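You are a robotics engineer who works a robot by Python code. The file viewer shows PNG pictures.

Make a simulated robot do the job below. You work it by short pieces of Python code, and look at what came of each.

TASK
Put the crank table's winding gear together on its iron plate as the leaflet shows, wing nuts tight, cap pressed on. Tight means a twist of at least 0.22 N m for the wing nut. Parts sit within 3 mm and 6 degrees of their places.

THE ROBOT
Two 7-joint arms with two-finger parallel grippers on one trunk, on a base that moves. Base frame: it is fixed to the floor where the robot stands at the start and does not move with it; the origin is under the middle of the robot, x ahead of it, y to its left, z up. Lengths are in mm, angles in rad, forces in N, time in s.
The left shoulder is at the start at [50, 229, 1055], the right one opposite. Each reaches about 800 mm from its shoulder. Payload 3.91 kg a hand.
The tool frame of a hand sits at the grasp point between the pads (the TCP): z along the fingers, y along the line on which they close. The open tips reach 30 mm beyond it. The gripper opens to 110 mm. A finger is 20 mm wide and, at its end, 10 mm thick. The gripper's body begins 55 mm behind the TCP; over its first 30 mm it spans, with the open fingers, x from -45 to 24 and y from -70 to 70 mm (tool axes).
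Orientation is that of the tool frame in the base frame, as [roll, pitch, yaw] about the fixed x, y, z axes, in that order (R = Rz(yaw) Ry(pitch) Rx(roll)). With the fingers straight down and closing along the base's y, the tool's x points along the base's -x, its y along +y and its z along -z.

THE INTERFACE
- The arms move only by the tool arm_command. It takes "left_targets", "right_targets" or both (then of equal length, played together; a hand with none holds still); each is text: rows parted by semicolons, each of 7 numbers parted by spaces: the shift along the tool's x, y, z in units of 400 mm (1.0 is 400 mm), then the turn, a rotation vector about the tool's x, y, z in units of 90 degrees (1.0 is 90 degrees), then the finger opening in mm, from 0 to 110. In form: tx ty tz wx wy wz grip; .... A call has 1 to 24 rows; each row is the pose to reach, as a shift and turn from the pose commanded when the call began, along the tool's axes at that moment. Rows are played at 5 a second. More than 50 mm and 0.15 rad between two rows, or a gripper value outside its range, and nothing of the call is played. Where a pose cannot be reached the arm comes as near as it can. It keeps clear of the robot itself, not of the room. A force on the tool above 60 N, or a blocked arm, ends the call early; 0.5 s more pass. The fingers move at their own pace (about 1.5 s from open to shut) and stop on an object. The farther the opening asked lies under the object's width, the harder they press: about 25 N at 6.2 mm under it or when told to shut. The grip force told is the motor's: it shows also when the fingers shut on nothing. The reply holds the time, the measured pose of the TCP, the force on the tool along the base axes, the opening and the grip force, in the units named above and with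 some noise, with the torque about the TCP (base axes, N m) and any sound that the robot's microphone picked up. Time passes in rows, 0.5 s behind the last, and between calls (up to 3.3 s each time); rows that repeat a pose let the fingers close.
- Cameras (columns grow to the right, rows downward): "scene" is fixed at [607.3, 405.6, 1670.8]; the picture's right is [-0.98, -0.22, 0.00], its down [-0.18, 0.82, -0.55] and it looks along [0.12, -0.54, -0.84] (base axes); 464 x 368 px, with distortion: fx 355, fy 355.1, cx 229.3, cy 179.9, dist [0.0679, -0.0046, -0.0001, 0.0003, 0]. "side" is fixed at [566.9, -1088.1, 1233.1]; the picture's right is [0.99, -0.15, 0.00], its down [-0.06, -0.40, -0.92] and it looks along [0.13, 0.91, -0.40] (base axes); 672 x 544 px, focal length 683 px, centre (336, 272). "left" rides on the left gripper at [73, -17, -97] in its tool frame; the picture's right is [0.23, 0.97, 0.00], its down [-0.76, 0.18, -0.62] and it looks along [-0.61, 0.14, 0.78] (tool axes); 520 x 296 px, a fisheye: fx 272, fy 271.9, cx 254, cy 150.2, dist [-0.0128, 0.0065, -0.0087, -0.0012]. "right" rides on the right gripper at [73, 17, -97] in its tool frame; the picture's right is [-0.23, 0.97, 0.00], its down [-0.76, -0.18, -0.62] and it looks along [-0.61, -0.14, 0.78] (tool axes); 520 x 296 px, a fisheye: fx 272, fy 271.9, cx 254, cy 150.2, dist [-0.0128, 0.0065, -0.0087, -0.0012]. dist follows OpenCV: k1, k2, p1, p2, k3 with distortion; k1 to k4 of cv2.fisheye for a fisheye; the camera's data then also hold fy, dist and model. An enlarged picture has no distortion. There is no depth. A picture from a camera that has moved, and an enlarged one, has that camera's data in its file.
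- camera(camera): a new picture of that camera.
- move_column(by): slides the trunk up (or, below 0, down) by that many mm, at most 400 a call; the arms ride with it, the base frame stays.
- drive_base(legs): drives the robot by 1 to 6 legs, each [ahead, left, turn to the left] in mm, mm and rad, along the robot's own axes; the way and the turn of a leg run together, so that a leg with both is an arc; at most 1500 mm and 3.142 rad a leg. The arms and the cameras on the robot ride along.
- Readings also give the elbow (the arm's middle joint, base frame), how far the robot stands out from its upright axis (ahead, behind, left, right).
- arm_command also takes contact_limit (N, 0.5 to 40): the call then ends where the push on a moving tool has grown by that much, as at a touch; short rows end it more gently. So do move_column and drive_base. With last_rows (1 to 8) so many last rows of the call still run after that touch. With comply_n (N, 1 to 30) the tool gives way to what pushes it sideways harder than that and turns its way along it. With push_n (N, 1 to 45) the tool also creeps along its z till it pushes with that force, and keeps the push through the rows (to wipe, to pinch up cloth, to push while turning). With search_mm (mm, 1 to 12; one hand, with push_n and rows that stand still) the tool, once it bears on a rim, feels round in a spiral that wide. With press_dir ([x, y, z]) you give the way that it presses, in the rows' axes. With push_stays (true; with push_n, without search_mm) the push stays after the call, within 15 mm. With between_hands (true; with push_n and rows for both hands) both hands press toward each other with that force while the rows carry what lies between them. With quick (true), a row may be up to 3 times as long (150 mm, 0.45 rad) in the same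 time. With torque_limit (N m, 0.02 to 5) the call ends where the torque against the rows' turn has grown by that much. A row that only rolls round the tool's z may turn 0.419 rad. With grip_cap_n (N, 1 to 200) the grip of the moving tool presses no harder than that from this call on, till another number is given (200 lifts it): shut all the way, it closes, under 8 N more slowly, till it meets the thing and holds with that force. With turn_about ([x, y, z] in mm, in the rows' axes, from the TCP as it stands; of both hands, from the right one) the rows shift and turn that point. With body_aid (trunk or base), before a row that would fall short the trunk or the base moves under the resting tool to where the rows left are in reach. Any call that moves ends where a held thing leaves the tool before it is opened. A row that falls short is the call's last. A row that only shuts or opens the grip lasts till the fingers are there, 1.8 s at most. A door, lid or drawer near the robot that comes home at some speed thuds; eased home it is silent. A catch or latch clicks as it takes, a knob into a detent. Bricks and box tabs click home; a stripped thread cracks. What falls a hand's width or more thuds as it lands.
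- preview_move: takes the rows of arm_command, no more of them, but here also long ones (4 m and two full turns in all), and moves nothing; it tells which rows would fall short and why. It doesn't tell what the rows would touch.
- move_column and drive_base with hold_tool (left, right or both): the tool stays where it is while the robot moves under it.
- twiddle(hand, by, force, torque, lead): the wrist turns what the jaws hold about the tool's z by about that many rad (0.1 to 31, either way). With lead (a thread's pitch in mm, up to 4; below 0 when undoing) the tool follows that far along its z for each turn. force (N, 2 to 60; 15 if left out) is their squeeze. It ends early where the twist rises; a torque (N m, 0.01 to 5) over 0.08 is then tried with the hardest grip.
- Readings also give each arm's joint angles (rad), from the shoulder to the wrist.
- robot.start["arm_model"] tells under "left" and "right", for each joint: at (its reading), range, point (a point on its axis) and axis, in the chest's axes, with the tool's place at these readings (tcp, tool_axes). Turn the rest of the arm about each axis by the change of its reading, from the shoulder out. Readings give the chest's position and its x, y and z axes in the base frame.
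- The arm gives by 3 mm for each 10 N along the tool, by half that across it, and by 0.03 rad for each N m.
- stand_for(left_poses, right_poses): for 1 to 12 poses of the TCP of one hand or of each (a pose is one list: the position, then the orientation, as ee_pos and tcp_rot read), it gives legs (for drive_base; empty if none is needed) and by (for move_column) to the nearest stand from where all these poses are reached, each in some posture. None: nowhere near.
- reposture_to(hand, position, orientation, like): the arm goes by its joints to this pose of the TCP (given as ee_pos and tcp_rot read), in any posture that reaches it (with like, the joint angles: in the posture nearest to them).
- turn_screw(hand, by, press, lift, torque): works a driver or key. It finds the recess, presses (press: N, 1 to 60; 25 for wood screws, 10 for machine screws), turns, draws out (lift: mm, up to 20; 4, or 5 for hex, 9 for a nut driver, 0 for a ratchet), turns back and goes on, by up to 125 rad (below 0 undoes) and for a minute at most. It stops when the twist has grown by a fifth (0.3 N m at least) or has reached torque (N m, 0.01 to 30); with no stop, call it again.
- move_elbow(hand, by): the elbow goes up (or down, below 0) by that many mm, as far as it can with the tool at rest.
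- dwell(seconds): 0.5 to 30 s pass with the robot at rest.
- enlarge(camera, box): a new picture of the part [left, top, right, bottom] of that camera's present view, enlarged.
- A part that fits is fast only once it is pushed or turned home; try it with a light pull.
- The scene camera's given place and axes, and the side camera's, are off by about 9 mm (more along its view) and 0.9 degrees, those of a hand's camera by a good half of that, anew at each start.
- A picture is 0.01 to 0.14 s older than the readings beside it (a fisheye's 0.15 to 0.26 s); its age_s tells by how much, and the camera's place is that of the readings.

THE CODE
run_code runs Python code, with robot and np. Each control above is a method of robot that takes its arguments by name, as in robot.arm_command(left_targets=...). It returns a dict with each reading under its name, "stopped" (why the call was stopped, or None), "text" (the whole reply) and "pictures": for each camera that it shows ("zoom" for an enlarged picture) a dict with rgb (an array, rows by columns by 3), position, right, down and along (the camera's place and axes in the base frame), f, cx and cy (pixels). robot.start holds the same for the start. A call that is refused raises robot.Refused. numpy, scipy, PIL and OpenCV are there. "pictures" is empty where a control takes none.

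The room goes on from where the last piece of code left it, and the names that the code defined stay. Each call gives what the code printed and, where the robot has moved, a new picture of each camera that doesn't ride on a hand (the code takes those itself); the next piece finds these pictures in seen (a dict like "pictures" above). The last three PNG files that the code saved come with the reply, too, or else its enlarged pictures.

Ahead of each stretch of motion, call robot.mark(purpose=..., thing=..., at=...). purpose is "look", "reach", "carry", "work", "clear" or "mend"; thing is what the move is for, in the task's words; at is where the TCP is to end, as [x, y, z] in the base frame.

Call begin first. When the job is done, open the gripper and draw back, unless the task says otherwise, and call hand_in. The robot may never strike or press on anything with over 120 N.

Request:
begin()

```text
The code runs in /workdir/runs/start0.
clock: 0.0
left_ee_pos: [479.9, 33.3, 1061.8]
left_tcp_rot: [-3.142, -0.002, -3.14]
left_force: [0.3, -0.2, -0.1]
left_moment: [0.02, 0.01, -0.02]
left_opening: 109.8
left_grasp_force: 0.1
left_joint angles: [1.901, 0.23, -1.421, 1.29, -1.312, 1.869, -2.018]
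left_elbow: [338.5, 281.3, 1155.4]
right_ee_pos: [367.7, -309.5, 992.2]
right_tcp_rot: [3.141, -0.001, 3.142]
right_force: [-0.7, 0.0, 0.3]
right_moment: [-0.05, 0.01, 0.02]
right_opening: 110.1
right_grasp_force: 0.0
right_joint angles: [1.454, 1.176, -0.99, 2.049, -1.382, 2.011, -2.239]
right_elbow: [187.1, -508.7, 1048.5]
trunk travel left (down, up): [-275.0, 228.0]
robot x, y, heading: [1.8, -0.3, 0.005]
stands out: [525.0, 295.0, 346.0, 578.0]
chest position: [1.5, 0.8, 1054.8]
chest axes: [[1.0, 0.0, 0.0], [0.0, 1.0, 0.0], [0.0, 0.0, 1.0]]
at 0 s; pictures: scene, side
```

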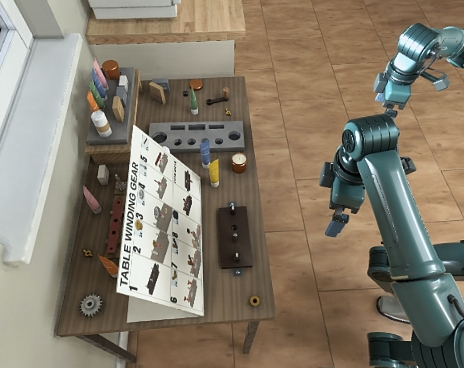

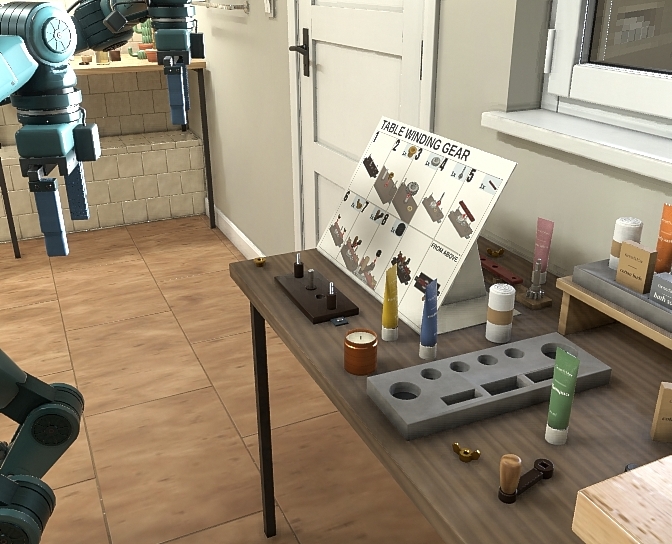

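```python
from PIL import Image
def save(p,name):
    Image.fromarray(np.asarray(p['rgb']).astype('uint8')).save(name)
print(robot.start.keys())
print(robot.start['arm_model'])
r=robot.enlarge(camera='side',box=[310,105,530,335]); 
print(r['text']); z=r['pictures']['zoom']; print({k:v for k,v in z.items() if k!='rgb'}, z['rgb'].shape)
r=robot.enlarge(camera='scene',box=[100,120,220,330]); 
```

```text
dict_keys(['stopped', 'text', 'clock', 'left_ee_pos', 'left_tcp_rot', 'left_force', 'left_moment', 'left_opening', 'left_grasp_force', 'left_joint angles', 'left_elbow', 'right_ee_pos', 'right_tcp_rot', 'right_force', 'right_moment', 'right_opening', 'right_grasp_force', 'right_joint angles', 'right_elbow', 'trunk travel left (down, up)', 'robot x, y, heading', 'stands out', 'chest position', 'chest axes', 'pictures', 'arm_model'])
{'left': {'at': [1.90154, 0.23056, -1.42035, 1.28962, -1.31284, 1.86925, -2.01743], 'range': [[-1.15192, 2.96706], [-0.40143, 2.56563], [-2.56563, 2.56563], [0.03491, 2.51327], [-2.86234, 2.86234], [-2.00713, 2.00713], [-3.00197, 3.00197]], 'point': [[50.0, 164.6, 0.0], [50.0, 229.0, 0.0], [135.6, 250.2, 29.4], [338.8, 280.6, 102.3], [395.3, 207.6, 135.4], [479.7, 31.9, 195.5], [479.8, 31.9, 140.5]], 'axis': [[0.0, -1.0, 0.0], [-0.3247, 0.0, 0.9458], [-0.9208, -0.2285, -0.3161], [0.3534, -0.1459, -0.924], [-0.414, 0.8614, -0.2943], [0.9013, 0.4333, 0.0003], [-0.0004, 0.0001, 1.0]], 'slides': [False, False, False, False, False, False, False], 'tcp': [479.8, 31.9, 5.5], 'tool_axes': [[-1.0, -0.0015, -0.0004], [-0.0015, 1.0, -0.0001], [0.0004, -0.0001, -1.0]]}, 'right': {'at': [1.45421, 1.176, -0.98943, 2.04937, -1.38195, 2.00992, -2.23961], 'range': [[-1.15192, 2.96706], [-0.40143, 2.56563], [-2.56563, 2.56563], [0.03491, 2.51327], [-2.86234, 2.86234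], [-2.00713, 2.00713], [-3.00197, 3.00197]], 'point': [[50.0, -164.6, 0.0], [50.0, -229.0, 0.0], [85.5, -314.8, -4.2], [185.0, -508.7, -4.8], [253.3, -454.0, 39.5], [367.7, -309.0, 126.2], [367.7, -309.1, 71.2]], 'axis': [[0.0, -1.0, 0.0], [-0.1164, 0.0, -0.9932], [0.382, -0.9231, -0.0448], [-0.4063, -0.2112, 0.889], [0.5609, 0.7104, 0.4251], [-0.7847, 0.6198, -0.0003], [0.0002, -0.0003, -1.0]], 'slides': [False, False, False, False, False, False, False], 'tcp': [367.7, -309.1, -63.8], 'tool_axes': [[-1.0, -0.0003, -0.0002], [-0.0003, 1.0, -0.0003], [0.0002, -0.0003, -1.0]]}}
2.37 times; it has an f, cx and cy of its own
{'position': array([  566.9, -1088.1,  1233.1]), 'right': array([ 0.9893, -0.1457,  0.    ]), 'down': array([-0.0587, -0.3984, -0.9153]), 'along': array([ 0.1334,  0.9056, -0.4027]), 'f': 1614.9, 'cx': 137.3, 'cy': 395.0, 'age_s': 0.112} (544, 672, 3)
at 0 s; pictures: 002_zoom.png, 003_zoom.png
```

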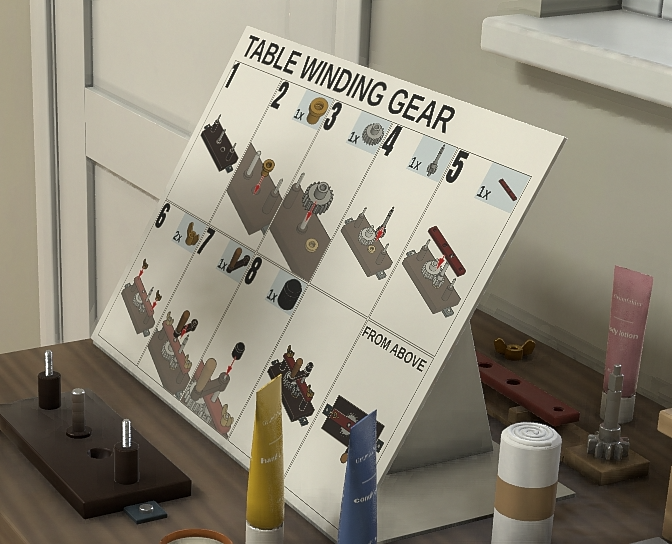

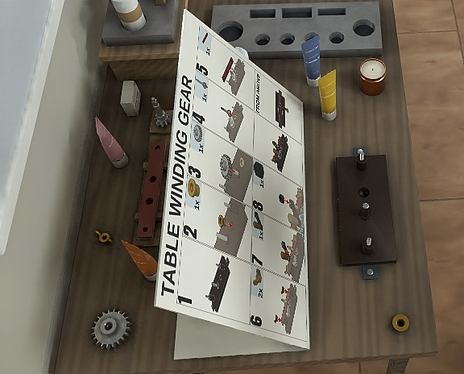

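```python
Z={}
def zoom(cam,box,name=None):
    r=robot.enlarge(camera=cam,box=box); z=r['pictures']['zoom']
    if name: Z[name]=z
    return z
zoom('side',[355,135,455,225],'a')
zoom('side',[410,145,515,245],'b')
zoom('side',[320,190,430,295],'c')
```

```text
at 0 s; pictures: 004_zoom.png, 005_zoom.png, 006_zoom.png
```

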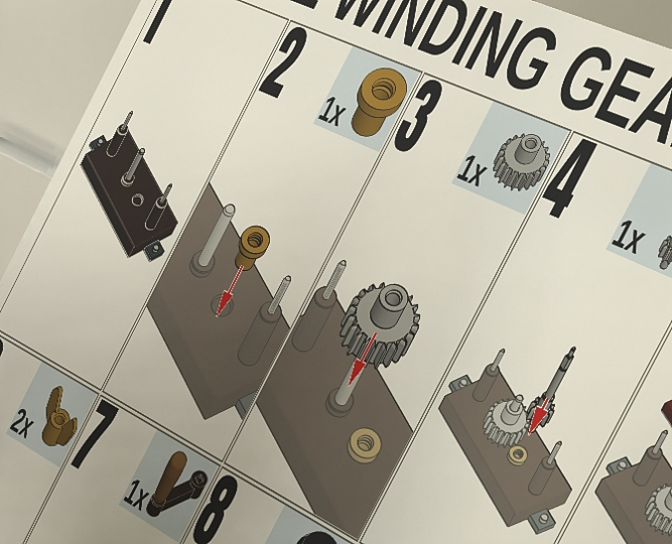

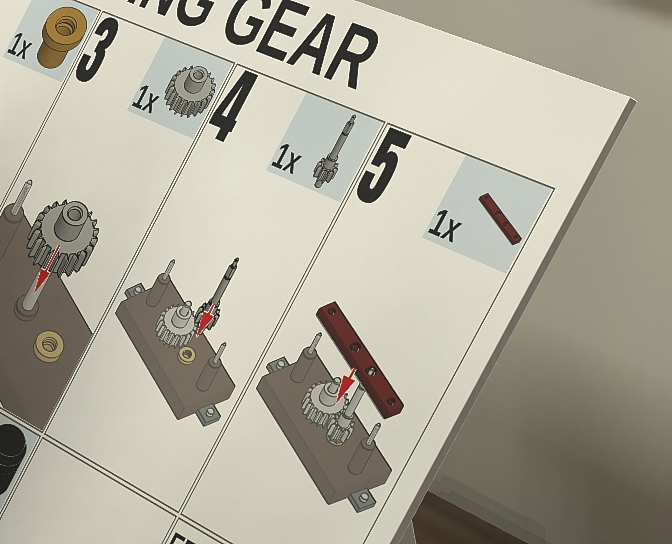

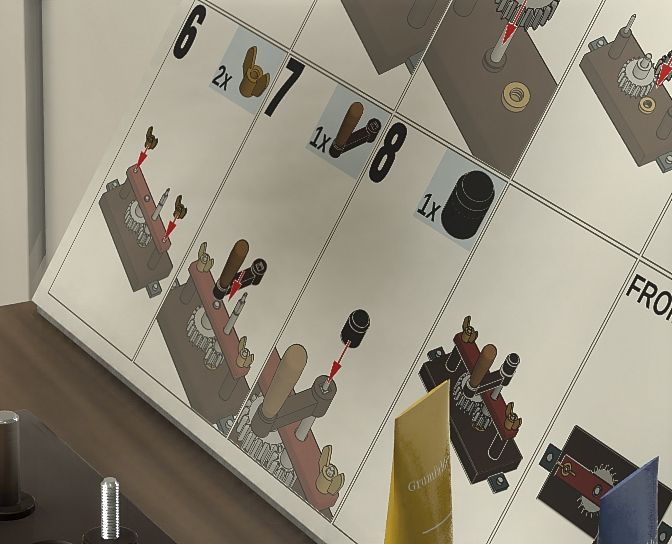

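```python
zoom('scene',[120,215,210,320],'d')
zoom('scene',[125,130,210,235],'e')
zoom('side',[375,220,470,320],'f')
```

```text
at 0 s; pictures: 007_zoom.png, 008_zoom.png, 009_zoom.png
```

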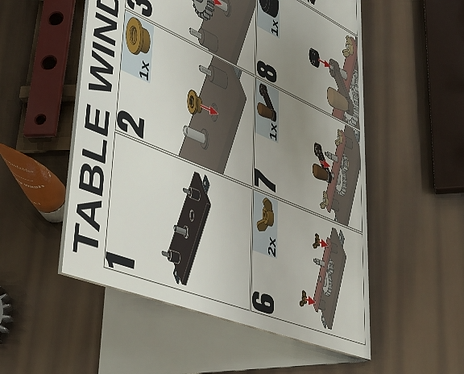

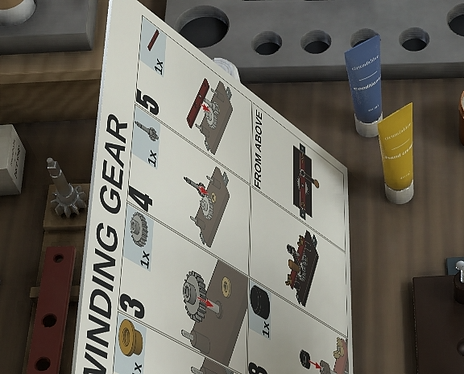

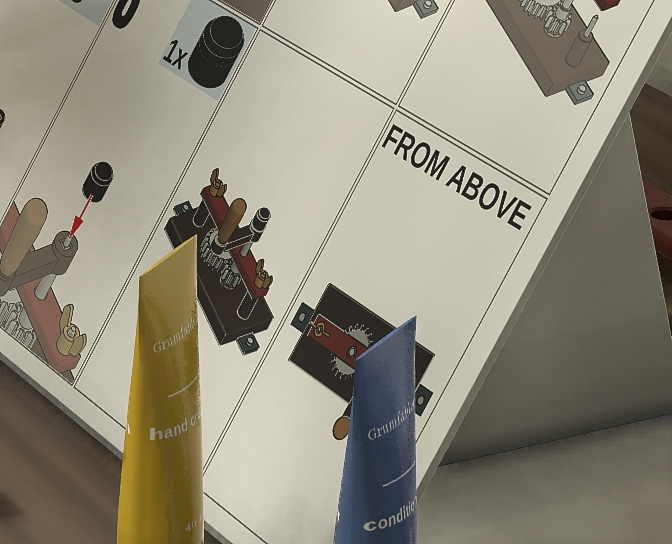

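```python
zoom('side',[255,235,367,325],'plate_side')
zoom('scene',[195,195,275,285],'plate_scene')
zoom('side',[440,425,570,525],'crank_side')
```

```text
at 0 s; pictures: 010_zoom.png, 011_zoom.png, 012_zoom.png
```

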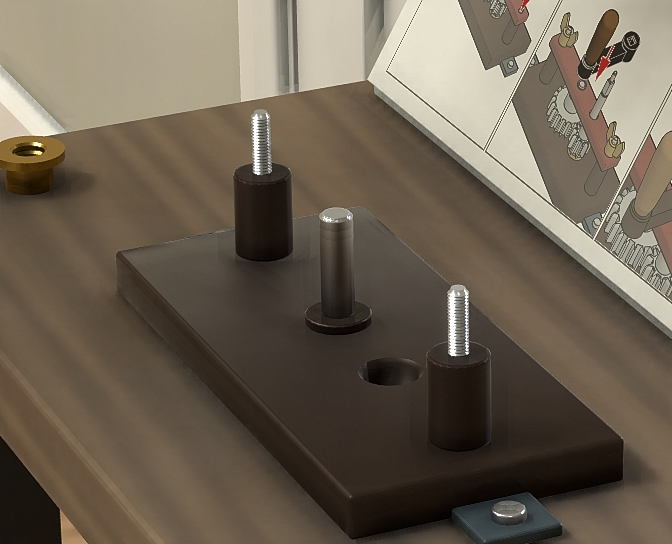

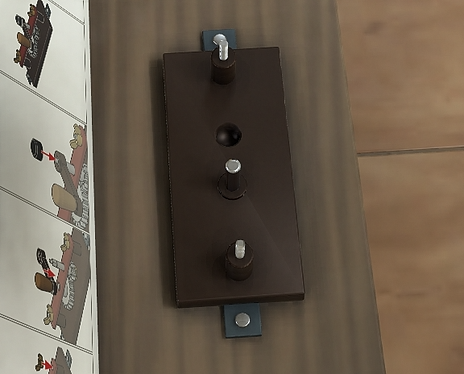

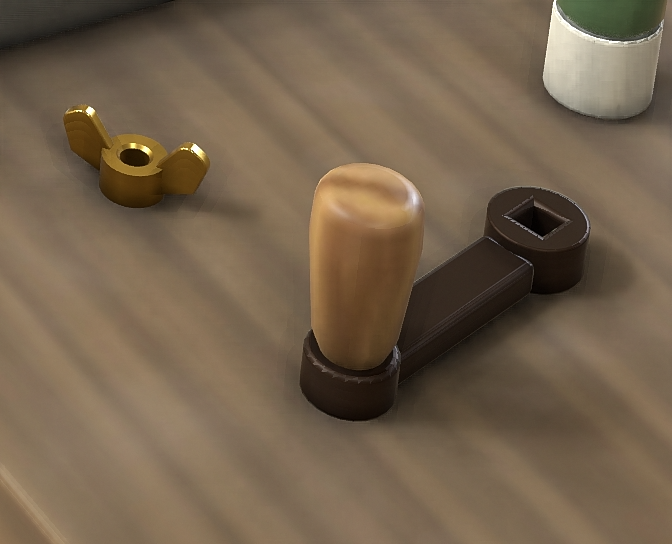

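```python
zoom('scene',[70,160,145,240],'beh1')
zoom('scene',[65,240,140,325],'beh2')
zoom('scene',[140,70,250,135],'far')
```

```text
at 0 s; pictures: 013_zoom.png, 014_zoom.png, 015_zoom.png
```

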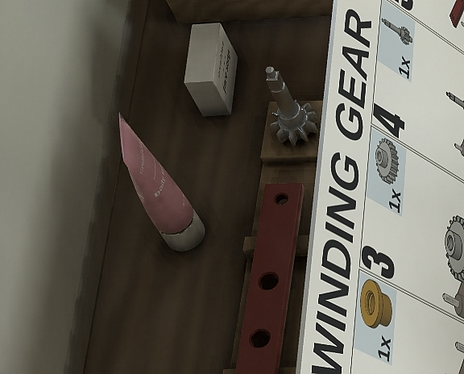

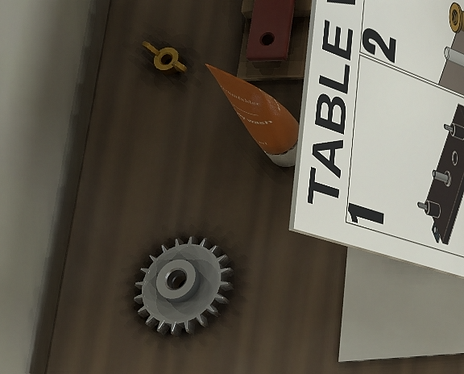

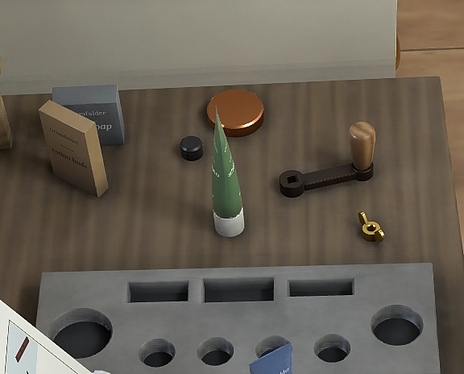

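```python
zoom('side',[460,225,572,315],'beh_side')
zoom('side',[560,400,672,500],'cap_side')
zoom('scene',[225,275,285,325],'bush_scene')
```

```text
at 0 s; pictures: 016_zoom.png, 017_zoom.png, 018_zoom.png
```

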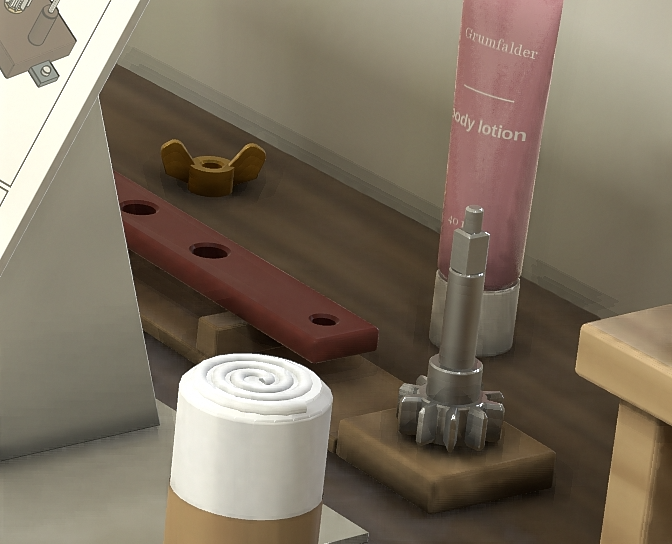

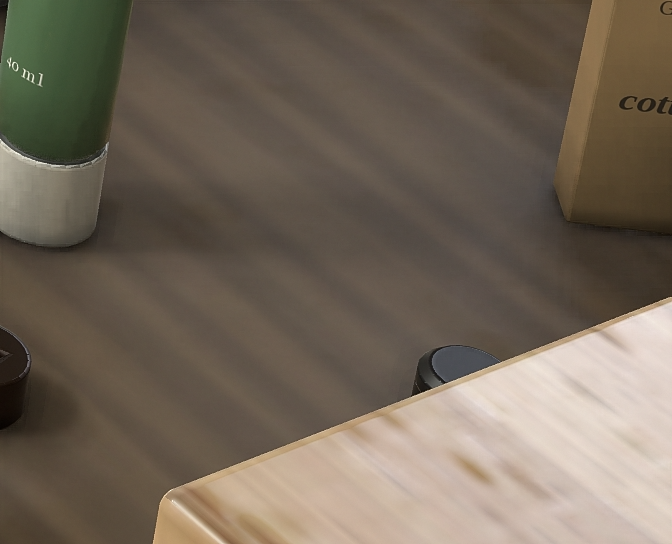

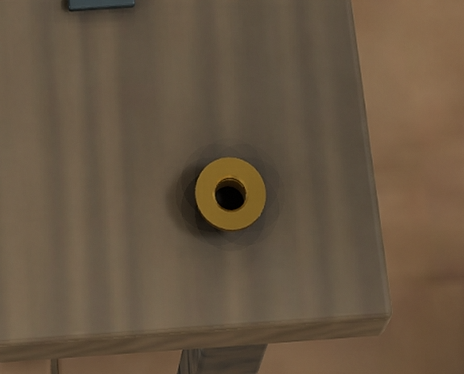

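```python
import cv2
np.set_printoptions(precision=2,suppress=True,linewidth=160)
def ray(z,u,v):
    if 'dist' in z and z.get('dist') is not None:
        K=np.array([[z['f'],0,z['cx']],[0,z.get('fy',z['f']),z['cy']],[0,0,1.]])
        p=np.array([[[u,v]]],float)
        if 'fish' in str(z.get('model','')):
            x,y=cv2.fisheye.undistortPoints(p,K,np.array(z['dist'],float))[0,0]
        else:
            x,y=cv2.undistortPoints(p,K,np.array(z['dist'],float))[0,0]
    else:
        x=(u-z['cx'])/z['f'];y=(v-z['cy'])/z['f']
    d=np.array(z['along'])+x*np.array(z['right'])+y*np.array(z['down'])
    return np.array(z['position'],float),d/np.linalg.norm(d)
def tri(*obs):
    A=np.zeros((3,3));b=np.zeros(3);rs=[]
    for z,u,v in obs:
        if isinstance(z,str): z=Z[z]
        o,d=ray(z,u,v);M=np.eye(3)-np.outer(d,d);A+=M;b+=M@o;rs.append((o,M))
    p=np.linalg.solve(A,b)
    return p,[round(float(np.linalg.norm(M@(p-o))),1) for o,M in rs]
def onz(z,u,v,h):
    if isinstance(z,str): z=Z[z]
    o,d=ray(z,u,v);return o+d*(h-o[2])/d[2]
def proj(z,p):
    if isinstance(z,str): z=Z[z]
    q=np.array(p,float)-z['position'];x=q@z['right'];y=q@z['down'];w=q@z['along']
    if 'dist' in z and z.get('dist') is not None:
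        K=np.array([[z['f'],0,z['cx']],[0,z.get('fy',z['f']),z['cy']],[0,0,1.]])
        if 'fish' in str(z.get('model','')):
            return cv2.fisheye.distortPoints(np.array([[[x/w,y/w]]]),K,np.array(z['dist'],float))[0,0]
        return cv2.projectPoints(np.array([[x,y,w]]),np.zeros(3),np.zeros(3),K,np.array(z['dist'],float))[0][0,0]
    return np.array([z['cx']+z['f']*x/w,z['cy']+z['f']*y/w])
for k,z in Z.items(): print(k,z['f'],z['cx'],z['cy'],z['rgb'].shape)
print({k:v for k,v in robot.start['pictures']['scene'].items() if k!='rgb'})
P={'studL top':(('plate_side',260,113),('plate_scene',240,244)),
'pin top':(('plate_side',336,214),('plate_scene',232,166)),
'studR top':(('plate_side',457,289),('plate_scene',222,39)),
'hole':(('plate_side',390,371),('plate_scene',228,134)),
'corner nearL':(('plate_side',117,252),('plate_scene',303,293)),
'corner nearR':(('plate_side',351,498),('plate_scene',279,47)),
'corner farR':(('plate_side',623,439),('plate_scene',163,53)),
'bush':(('plate_side',29,150),('bush_scene',230,193)),
'nut1':(('crank_side',135,155),('far',371,227)),
'knob':(('crank_side',367,185),('far',362,129)),
'sq':(('crank_side',537,217),('far',292,178)),
'cap':(('cap_side',467,365),('far',191,143)),
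'nut2':(('beh_side',211,164),('beh2',166,58)),
'pinion top':(('beh_side',474,208),('beh1',270,70)),
'bridge h4':(('beh_side',323,319),('beh1',281,198)),
'bridge h3':(('beh_side',209,250),('beh1',268,281)),
'bridge h2':(('beh_side',138,207),('beh1',259,338)),
}
for k,v in P.items(): print(k,*tri(*v))
```

```text
a 4126.9 -81.1 828.1 (544, 672, 3)
b 3714.2 -352.2 690.9 (544, 672, 3)
c 3537.4 133.9 424.8 (544, 672, 3)
d 1278.7 461.8 -125.5 (374, 464, 3)
e 1266.0 451.3 177.7 (374, 464, 3)
f 3714.2 -134.6 282.9 (544, 672, 3)
plate_side 4096.6 486.0 224.0 (544, 672, 3)
plate_scene 1484.4 208.2 -63.3 (374, 464, 3)
crank_side 3529.4 -537.6 -777.4 (544, 672, 3)
beh1 1667.7 798.4 92.9 (374, 464, 3)
beh2 1583.4 789.2 -264.2 (374, 464, 3)
far 1504.0 376.3 512.6 (374, 464, 3)
beh_side 4096.6 -744.0 284.0 (544, 672, 3)
cap_side 3714.2 -1155.8 -696.3 (544, 672, 3)
bush_scene 2709.6 37.1 -721.5 (374, 464, 3)
{'position': array([ 607.3,  405.6, 1670.8]), 'right': array([-0.98, -0.22,  0.  ]), 'down': array([-0.18,  0.82, -0.55]), 'along': array([ 0.12, -0.54, -0.84]), 'f': 355.0, 'cx': 229.3, 'cy': 179.9, 'fy': 355.1, 'dist': array([ 0.07, -0.  , -0.  ,  0.  ,  0.  ]), 'model': 'radial', 'age_s': 0.106}
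studL top [666.12  52.48 766.84] [0.0, 0.0]
pin top [683.02  -3.85 756.98] [0.4, 0.4]
studR top [707.68 -89.58 770.56] [1.6, 1.6]
hole [693.7  -41.91 723.86] [0.4, 0.4]
corner nearL [621.6   58.78 721.06] [0.3, 0.3]
corner nearR [ 672.98 -118.15  723.92] [0.2, 0.2]
corner farR [752.64 -94.36 724.18] [1.2, 1.2]
bush [598.12 148.8  718.99] [0.9, 0.9]
nut1 [ 809.94 -481.52  727.62] [2.5, 2.5]
knob [ 832.8  -549.82  771.68] [3.1, 3.1]
sq [ 888.29 -518.54  731.78] [3.5, 3.5]
cap [ 985.41 -538.49  733.26] [4.3, 4.3]
nut2 [1072.12  123.17  719.25] [3.9, 3.9]
pinion top [1059.68  -96.06  795.03] [4.2, 4.2]
bridge h4 [1044.94  -38.67  736.27] [4.1, 4.1]
bridge h3 [1030.7    18.16  735.08] [3.8, 3.8]
bridge h2 [1021.17   55.48  734.57] [3.8, 3.8]
at 0 s; pictures: none, as the robot has not moved
```

```python
zoom('scene',[250,80,464,368],'robot_scene')
zoom('side',[0,0,330,270],'hands_side')
zoom('side',[0,250,360,544],'base_side')
```

```text
at 0 s; pictures: 019_zoom.png, 020_zoom.png, 021_zoom.png
```

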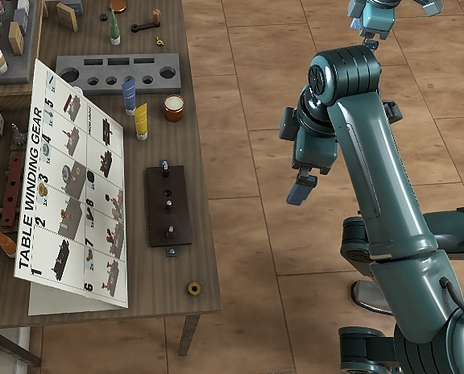

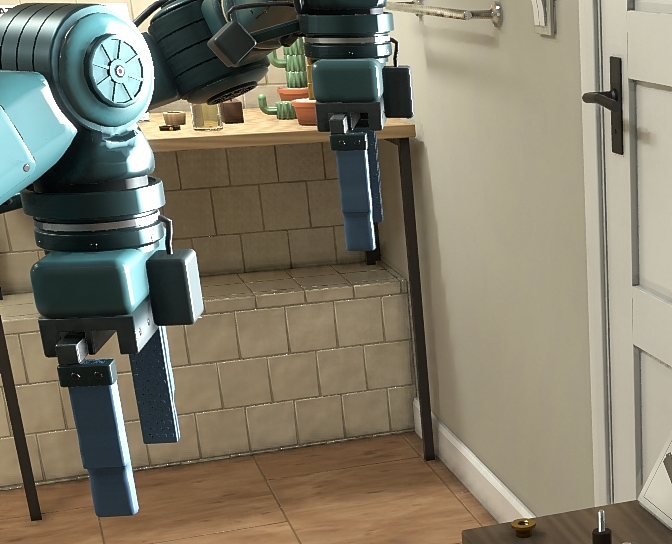

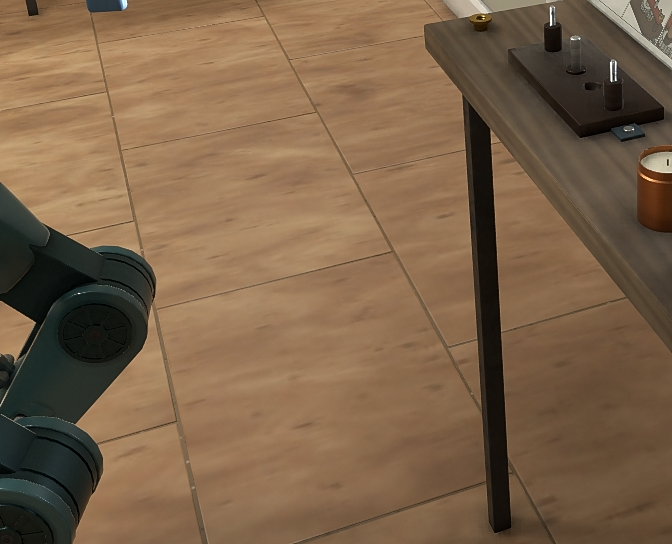

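```python
for h in ['left','right']:
    r=robot.camera(camera=h); p=r['pictures'][h]; Z[h+'0']=p
    print({k:v for k,v in p.items() if k!='rgb'})
    Image.fromarray(p['rgb']).resize((1040,592),Image.LANCZOS).save(h+'0.png')
zoom('scene',[40,40,290,368],'table_scene'); save(Z['table_scene'],'t.png')
```

```text
{'position': array([ 405.8,   14.2, 1155.8]), 'right': array([-0.23,  0.97, -0.  ]), 'down': array([0.76, 0.18, 0.62]), 'along': array([ 0.61,  0.14, -0.78]), 'f': 272.0, 'cx': 254.0, 'cy': 150.2, 'fy': 271.9, 'dist': array([-0.01,  0.01, -0.01, -0.  ]), 'model': 'fisheye', 'age_s': 0.232}
{'position': array([ 295.3, -293. , 1088.3]), 'right': array([ 0.23,  0.97, -0.  ]), 'down': array([ 0.76, -0.18,  0.62]), 'along': array([ 0.61, -0.14, -0.78]), 'f': 272.0, 'cx': 254.0, 'cy': 150.2, 'fy': 271.9, 'dist': array([-0.01,  0.01, -0.01, -0.  ]), 'model': 'fisheye', 'age_s': 0.195}
at 0 s; pictures: left0.png, right0.png, t.png
```

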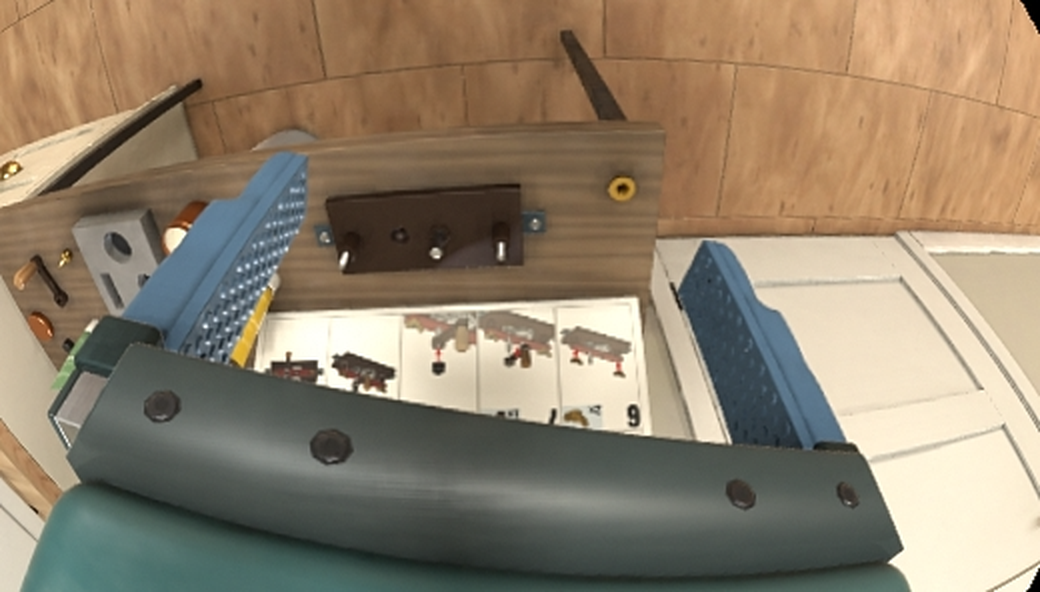

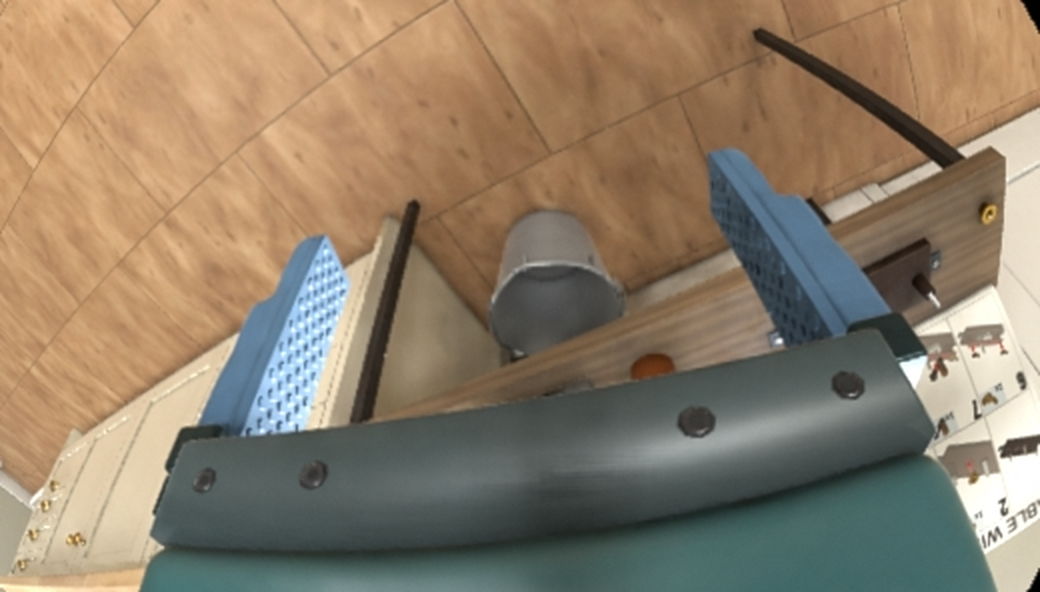

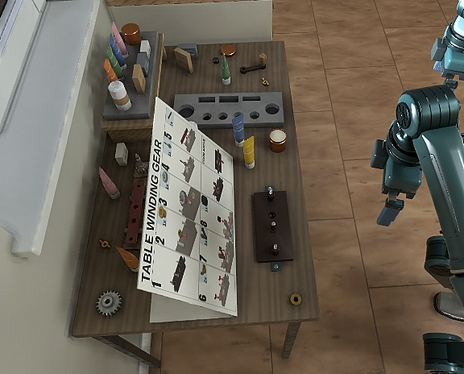

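```python
z=zoom('left',[150,75,285,150],'L0plate'); print({k:v for k,v in z.items() if k!='rgb'})
zoom('left',[260,50,350,120],'L0bush')
zoom('left',[0,100,90,190],'L0far')
```

```text
{'position': array([ 405.8,   14.2, 1155.8]), 'right': array([-0.23,  0.97, -0.  ]), 'down': array([0.76, 0.18, 0.62]), 'along': array([ 0.61,  0.14, -0.78]), 'f': 976.1, 'cx': 404.8, 'cy': 406.7, 'age_s': 0.232}
at 0 s; pictures: 025_zoom.png, 026_zoom.png, 027_zoom.png
```

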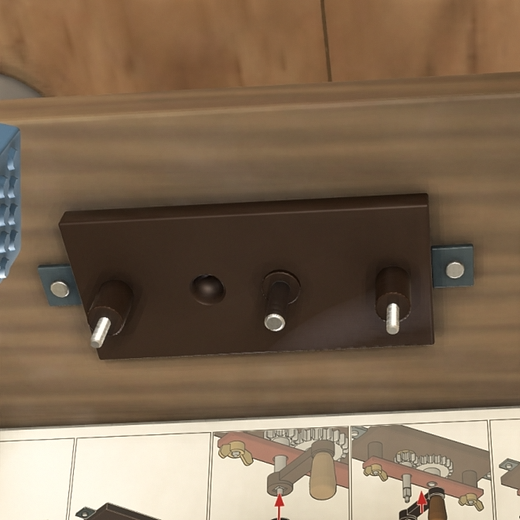

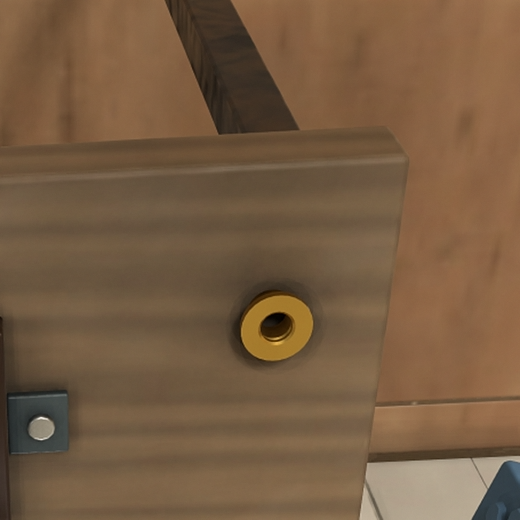

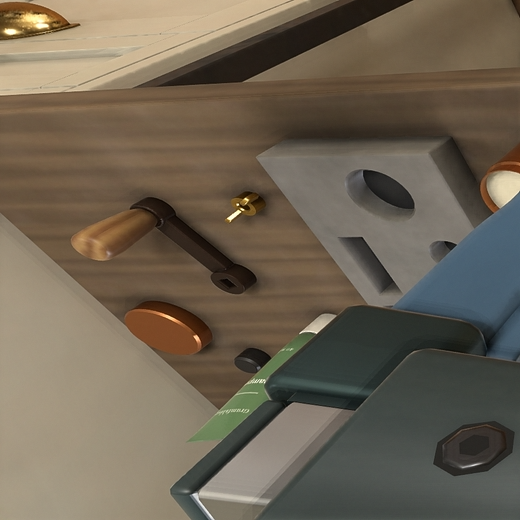

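```python
zoom('side',[20,170,132,262],'Rfing_side')
zoom('side',[130,60,242,152],'Lfing_side')
zoom('scene',[305,175,382,245],'Lfing_scene')
```

```text
at 0 s; pictures: 028_zoom.png, 029_zoom.png, 030_zoom.png
```

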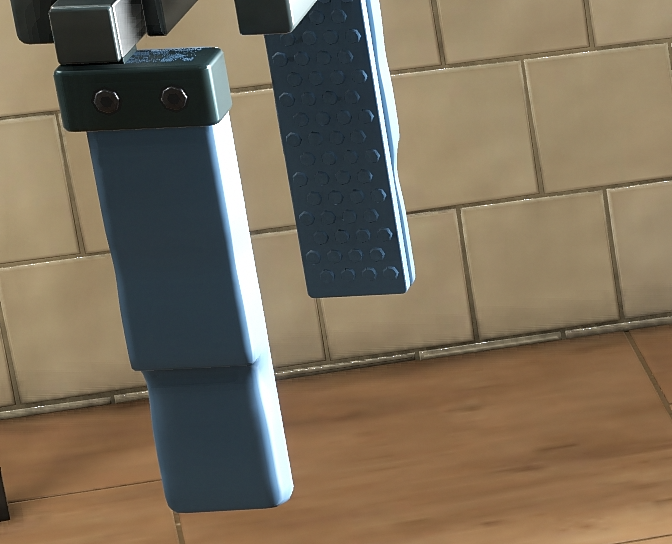

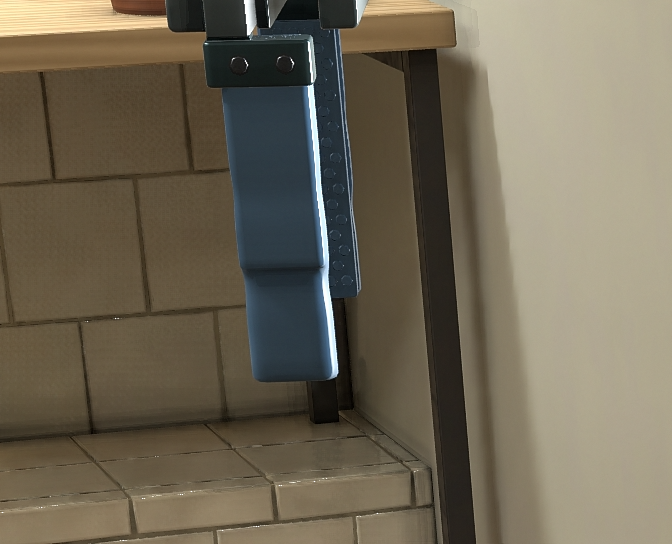

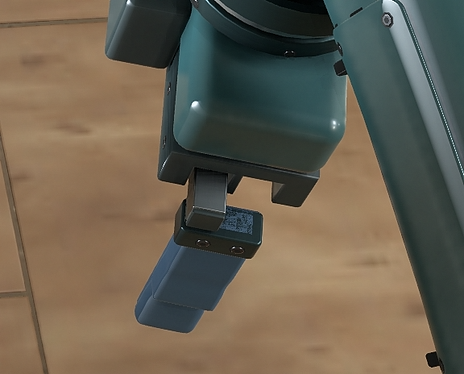

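```python
zoom('left',[90,65,175,150],'L0f1')
zoom('left',[325,105,410,190],'L0f2')
zoom('scene',[365,65,442,130],'Rfing_scene')
```

```text
at 0 s; pictures: 031_zoom.png, 032_zoom.png, 033_zoom.png
```

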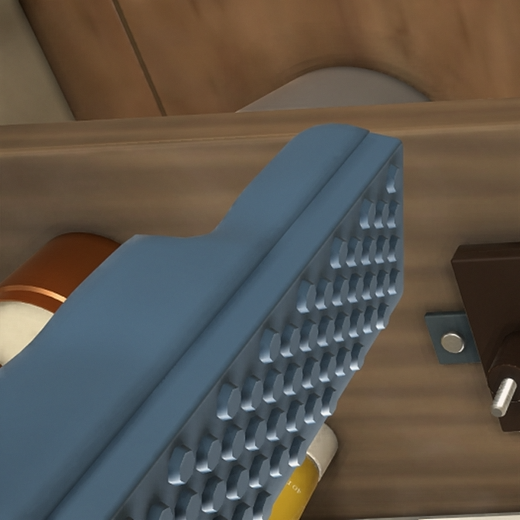

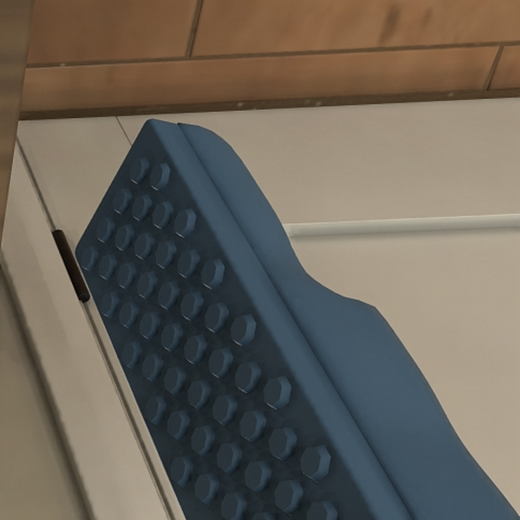

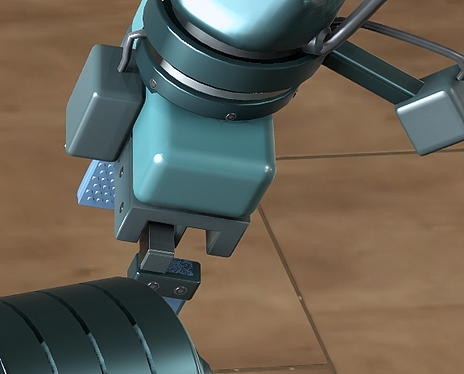

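```python
np.set_printoptions(precision=4,suppress=True,linewidth=160)
r=robot.camera(camera='left'); print(r.keys()); print(r['text'])
for k in ['left0','right0']: print({a:v for a,v in Z[k].items() if a!='rgb'})
print({a:v for a,v in robot.start['pictures']['scene'].items() if a!='rgb'})
print({a:v for a,v in robot.start['pictures']['side'].items() if a!='rgb'})
for k in robot.start: 
    if k not in('pictures','arm_model','text'): print(k,robot.start[k])
print([m for m in dir(robot) if not m.startswith('_')])
```

```text
dict_keys(['stopped', 'text', 'taken', 'pictures'])
taken
{'position': array([ 405.8,   14.2, 1155.8]), 'right': array([-0.2291,  0.9734, -0.0005]), 'down': array([0.7622, 0.1797, 0.6219]), 'along': array([ 0.6055,  0.142 , -0.7831]), 'f': 272.0, 'cx': 254.0, 'cy': 150.2, 'fy': 271.9, 'dist': array([-0.0128,  0.0065, -0.0087, -0.0012]), 'model': 'fisheye', 'age_s': 0.232}
{'position': array([ 295.3, -293. , 1088.3]), 'right': array([ 0.2262,  0.9741, -0.0002]), 'down': array([ 0.7619, -0.1769,  0.623 ]), 'along': array([ 0.6068, -0.141 , -0.7822]), 'f': 272.0, 'cx': 254.0, 'cy': 150.2, 'fy': 271.9, 'dist': array([-0.0128,  0.0065, -0.0087, -0.0012]), 'model': 'fisheye', 'age_s': 0.195}
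{'position': array([ 607.3,  405.6, 1670.8]), 'right': array([-0.9755, -0.2202,  0.    ]), 'down': array([-0.1841,  0.8156, -0.5486]), 'along': array([ 0.1208, -0.5351, -0.8361]), 'f': 355.0, 'cx': 229.3, 'cy': 179.9, 'fy': 355.1, 'dist': array([ 0.0679, -0.0046, -0.0001,  0.0003,  0.    ]), 'model': 'radial', 'age_s': 0.106}
{'position': array([  566.9, -1088.1,  1233.1]), 'right': array([ 0.9893, -0.1457,  0.    ]), 'down': array([-0.0587, -0.3984, -0.9153]), 'along': array([ 0.1334,  0.9056, -0.4027]), 'f': 682.8, 'cx': 336.0, 'cy': 272.0, 'age_s': 0.112}
stopped None
clock 0.0
left_ee_pos [479.9, 33.3, 1061.8]
left_tcp_rot [-3.142, -0.002, -3.14]
left_force [0.3, -0.2, -0.1]
left_moment [0.02, 0.01, -0.02]
left_opening 109.8
left_grasp_force 0.1
left_joint angles [1.901, 0.23, -1.421, 1.29, -1.312, 1.869, -2.018]
left_elbow [338.5, 281.3, 1155.4]
right_ee_pos [367.7, -309.5, 992.2]
right_tcp_rot [3.141, -0.001, 3.142]
right_force [-0.7, 0.0, 0.3]
right_moment [-0.05, 0.01, 0.02]
right_opening 110.1
right_grasp_force 0.0
right_joint angles [1.454, 1.176, -0.99, 2.049, -1.382, 2.011, -2.239]
right_elbow [187.1, -508.7, 1048.5]
trunk travel left (down, up) [-275.0, 228.0]
robot x, y, heading [1.8, -0.3, 0.005]
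stands out [525.0, 295.0, 346.0, 578.0]
chest position [1.5, 0.8, 1054.8]
chest axes [[1.0, 0.0, 0.0], [0.0, 1.0, 0.0], [0.0, 0.0, 1.0]]
['Refused', 'start']
at 0 s; pictures: none, as the robot has not moved
```

```python
from scipy.spatial.transform import Rotation as Rot
from scipy.optimize import least_squares
np.set_printoptions(precision=2,suppress=True,linewidth=160)
def Rrpy(r): return Rot.from_euler('xyz',r).as_matrix()
def camR(z):
    M=np.array([z['right'],z['down'],z['along']],float).T
    U,_,V=np.linalg.svd(M);return U@V
def which(z):
    p=np.array(z['position'])
    if np.linalg.norm(p-[607.3,405.6,1670.8])<1: return 'scene'
    if np.linalg.norm(p-[566.9,-1088.1,1233.1])<1: return 'side'
    return z['cam']
for k in Z:
    if k.startswith('L0') or k=='left0': Z[k]['cam']='left'; Z[k]['shot']='L0'
Z['right0']['cam']='right';Z['right0']['shot']='R0'
def zoom(cam,box,name=None,shot=None):
    r=robot.enlarge(camera=cam,box=[int(round(b)) for b in box]); z=r['pictures']['zoom']; z['cam']=cam; z['shot']=shot
    if name: Z[name]=z
    return z
CAL={c:np.zeros(6) for c in ['scene','side','left','right']}
SHOT={}
def corr(z,cal=None,shots=None):
    if isinstance(z,str): z=Z[z]
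    cal=cal or CAL; shots=SHOT if shots is None else shots
    c=cal[which(z)];R=camR(z);p=np.array(z['position'],float)+R@c[:3];R=R@Rot.from_rotvec(c[3:]).as_matrix()
    s=shots.get(z.get('shot'))
    if s is not None:
        p=p+s[:3];R=Rot.from_rotvec(s[3:]).as_matrix()@R
    o=dict(z);o.update(position=p,right=R[:,0],down=R[:,1],along=R[:,2]);return o
OBS={k:list(v) for k,v in P.items()}
OBS['studL top'].append(('L0plate',393,329));OBS['pin top'].append(('L0plate',274,322));OBS['studR top'].append(('L0plate',96,344))
OBS['hole'].append(('L0plate',208,290));OBS['corner nearL'].append(('L0plate',429,206));OBS['corner nearR'].append(('L0plate',59,225));OBS['corner farR'].append(('L0plate',100,360))
OBS['corner farL']=[('L0plate',434,344),('plate_scene',177,301)]
OBS['lugR']=[('plate_side',508,509),('L0plate',59,289)]
OBS['lugL']=[('plate_scene',242,320),('L0plate',455,270)]
OBS['bush'].append(('L0bush',277,327))
OBS['sq'].append(('L0far',228,283));OBS['cap'].append(('L0far',249,363))
OBS['tcorner']=[('L0bush',408,159),('bush_scene',390,314),('base_side',424,25)]
Lt=np.array([479.8,31.9,1060.3]);Rt=np.array([367.7,-309.1,991.2])
KNOWN=[('Rfing_side',168,513,Rt+[-10,-65,-30]),('Rfing_side',281,509,Rt+[10,-65,-30]),('Rfing_side',309,298,Rt+[-10,55,-30]),('Rfing_side',408,293,Rt+[10,55,-30]),
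('Lfing_side',254,382,Lt+[-10,-65,-30]),('Lfing_side',332,380,Lt+[10,-65,-30]),('Lfing_side',357,297,Lt+[10,55,-30]),
('Lfing_scene',136,324,Lt+[10,65,-30]),('Lfing_scene',191,335,Lt+[-10,65,-30]),
('L0f1',404,140,Lt+[-10,-55,-30]),('L0f1',404,298,Lt+[10,-55,-30]),('L0f2',150,118,Lt+[-10,55,-30]),('L0f2',75,250,Lt+[10,55,-30]),
('Rfing_scene',76,205,Rt+[10,-55,-30])]
for n,u,v,p in KNOWN: print(n,(u,v),proj(n,p))
def bundle(OBS,KNOWN,extra=None,verbose=True):
    cams=list(CAL); names=list(OBS); shots=sorted({Z[o[0]].get('shot') for v in OBS.values() for o in v if Z[o[0]].get('shot')})
    x0=np.concatenate([np.concatenate([CAL[c] for c in cams]),np.concatenate([SHOT.get(s,np.zeros(6)) for s in shots])]+[tri(*[(corr(o[0]),o[1],o[2]) for o in OBS[n]])[0] for n in names])
    nc=6*len(cams);ns=6*len(shots)
    def unpack(x):
        return {c:x[6*i:6*i+6] for i,c in enumerate(cams)},{s:x[nc+6*i:nc+6*i+6] for i,s in enumerate(shots)},{n:x[nc+ns+3*i:nc+ns+3*i+3] for i,n in enumerate(names)}
    def res(x,show=False):
        cal,sh,pts=unpack(x);r=[];cache={}
        def cz(n):
            if n not in cache: cache[n]=corr(n,cal,sh)
            return cache[n]
        for c in cams:
            k=1 if c in('scene','side') else .55
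            r+=list(cal[c][:3]/(k*np.array([5,5,8])))+list(cal[c][3:]/(k*0.009))
        for s in shots: r+=list(sh[s][:3]/1.0)+list(sh[s][3:]/0.0015)
        for n in names:
            for o in OBS[n]:
                e=proj(cz(o[0]),pts[n])-[o[1],o[2]];r+=list(e/(o[3] if len(o)>3 else 1.3))
                if show and np.linalg.norm(e)>2.5: print('  res',n,o[0],e)
        for n,u,v,p in KNOWN:
            z=cz(n);e=proj(z,p)-[u,v];d=np.linalg.norm(p-z['position']);r+=list(e/(1.2*z['f']/d))
            if show: print('  known',n,e*d/z['f'])
        if extra: r+=list(extra(pts))
        return np.array(r)
    s=least_squares(res,x0,x_scale='jac',loss='soft_l1',f_scale=2)
    cal,sh,pts=unpack(s.x)
    if verbose: res(s.x,True)
    CAL.update(cal);SHOT.update(sh)
    return pts
def extra(p):
    zs=[p[k][2] for k in ['corner nearL','corner nearR','corner farR','corner farL','hole']]
    r=[(z-np.mean(zs))/0.4 for z in zs]
    r+=[(p['studL top'][2]-p['studR top'][2])/.4,(p['nut1'][2]-p['nut2'][2])/.6,(p['bridge h4'][2]-p['bridge h2'][2])/.4,(p['lugL'][2]-p['lugR'][2])/.4]
    return r
PT=bundle(OBS,KNOWN,extra)
for c in CAL: print(c,CAL[c][:3],np.degrees(CAL[c][3:]))
print(SHOT)
for k,v in PT.items(): print(k,v)
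```

```text
Rfing_side (168, 513) [149.2  473.88]
Rfing_side (281, 509) [264.79 467.87]
Rfing_side (309, 298) [288.76 260.02]
Rfing_side (408, 293) [388.94 255.47]
Lfing_side (254, 382) [238.36 350.9 ]
Lfing_side (332, 380) [318.72 348.63]
Lfing_side (357, 297) [343.1  265.26]
Lfing_scene (136, 324) [131.95 362.88]
Lfing_scene (191, 335) [188.13 374.34]
L0f1 (404, 140) [412.27 155.42]
L0f1 (404, 298) [413.1  313.91]
L0f2 (150, 118) [152.12 128.42]
L0f2 (75, 250) [ 75.08 267.26]
Rfing_scene (76, 205) [ 71.22 242.69]
  res studR top plate_scene [1.07 3.57]
  known Rfing_side [ 0.08 -0.01]
  known Rfing_side [ 0.61 -0.55]
  known Rfing_side [-0.63 -0.16]
  known Rfing_side [-0.36 -0.21]
  known Lfing_side [-0.56  0.4 ]
  known Lfing_side [0.06 0.17]
  known Lfing_side [-0.47  0.03]
  known Lfing_scene [-0.48  0.06]
  known Lfing_scene [0.07 0.22]
  known L0f1 [0.6  0.01]
  known L0f1 [0.75 0.16]
  known L0f2 [-0.52 -0.36]
  known L0f2 [-0.76  0.54]
  known Rfing_scene [-0.02 -0.32]
scene [-0.74  9.1   4.91] [-0.46  0.06 -0.02]
side [-2.59 -0.82  2.64] [ 0.34 -0.14  0.37]
left [ 0.47  1.39 -0.42] [-0.03  0.02 -0.11]
right [ 0. -0. -0.] [-0. -0.  0.]
{'L0': array([ 0.11,  0.09,  0.13, -0.  , -0.  ,  0.  ])}
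studL top [662.34  69.38 769.39]
pin top [679.09  13.55 758.41]
studR top [703.63 -69.   769.47]
hole [690.   -23.22 723.85]
corner nearL [617.66  76.28 723.52]
corner nearR [669.69 -99.2  723.38]
corner farR [748.84 -75.96 723.46]
bush [594.28 164.91 722.89]
nut1 [ 807.33 -462.77  719.28]
knob [ 830.84 -531.62  762.4 ]
sq [ 886.01 -501.05  722.76]
cap [ 983.62 -522.2   723.56]
nut2 [1067.03  137.68  719.23]
pinion top [1056.08  -80.44  792.3 ]
bridge h4 [1040.71  -22.83  734.11]
bridge h3 [1026.21   33.69  733.93]
bridge h2 [1016.44   70.78  734.08]
corner farL [696.66  99.28 723.52]
lugR [ 712.63 -100.13  716.72]
lugL [653.37  99.75 716.68]
tcorner [534.7  188.68 709.81]
at 0 s; pictures: none, as the robot has not moved
```

```python
zoom('side',[440,100,672,340],'obs_side')
zoom('scene',[0,20,170,240],'obs_scene')
zoom('side',[330,260,672,544],'obs_side2')
```

```text
at 0 s; pictures: 035_zoom.png, 036_zoom.png, 037_zoom.png
```

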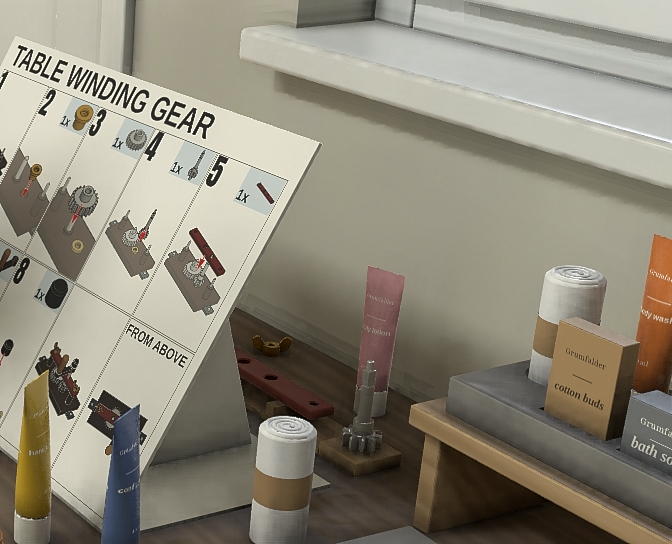

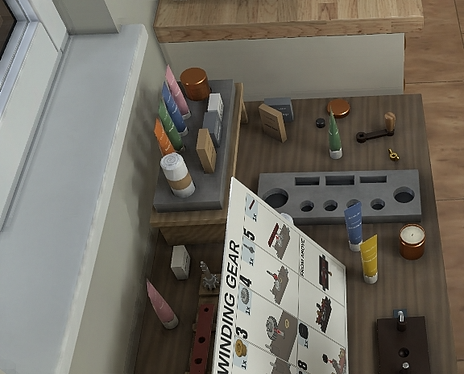

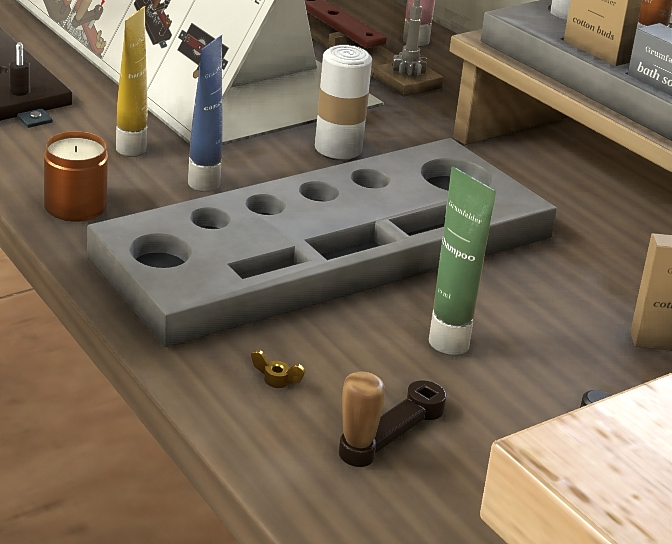

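```python
zoom('scene',[72,288,112,322],'gear6')
zoom('scene',[95,190,140,265],'bridge6')
zoom('scene',[105,168,135,198],'pinion6')
```

```text
at 0 s; pictures: 038_zoom.png, 039_zoom.png, 040_zoom.png
```

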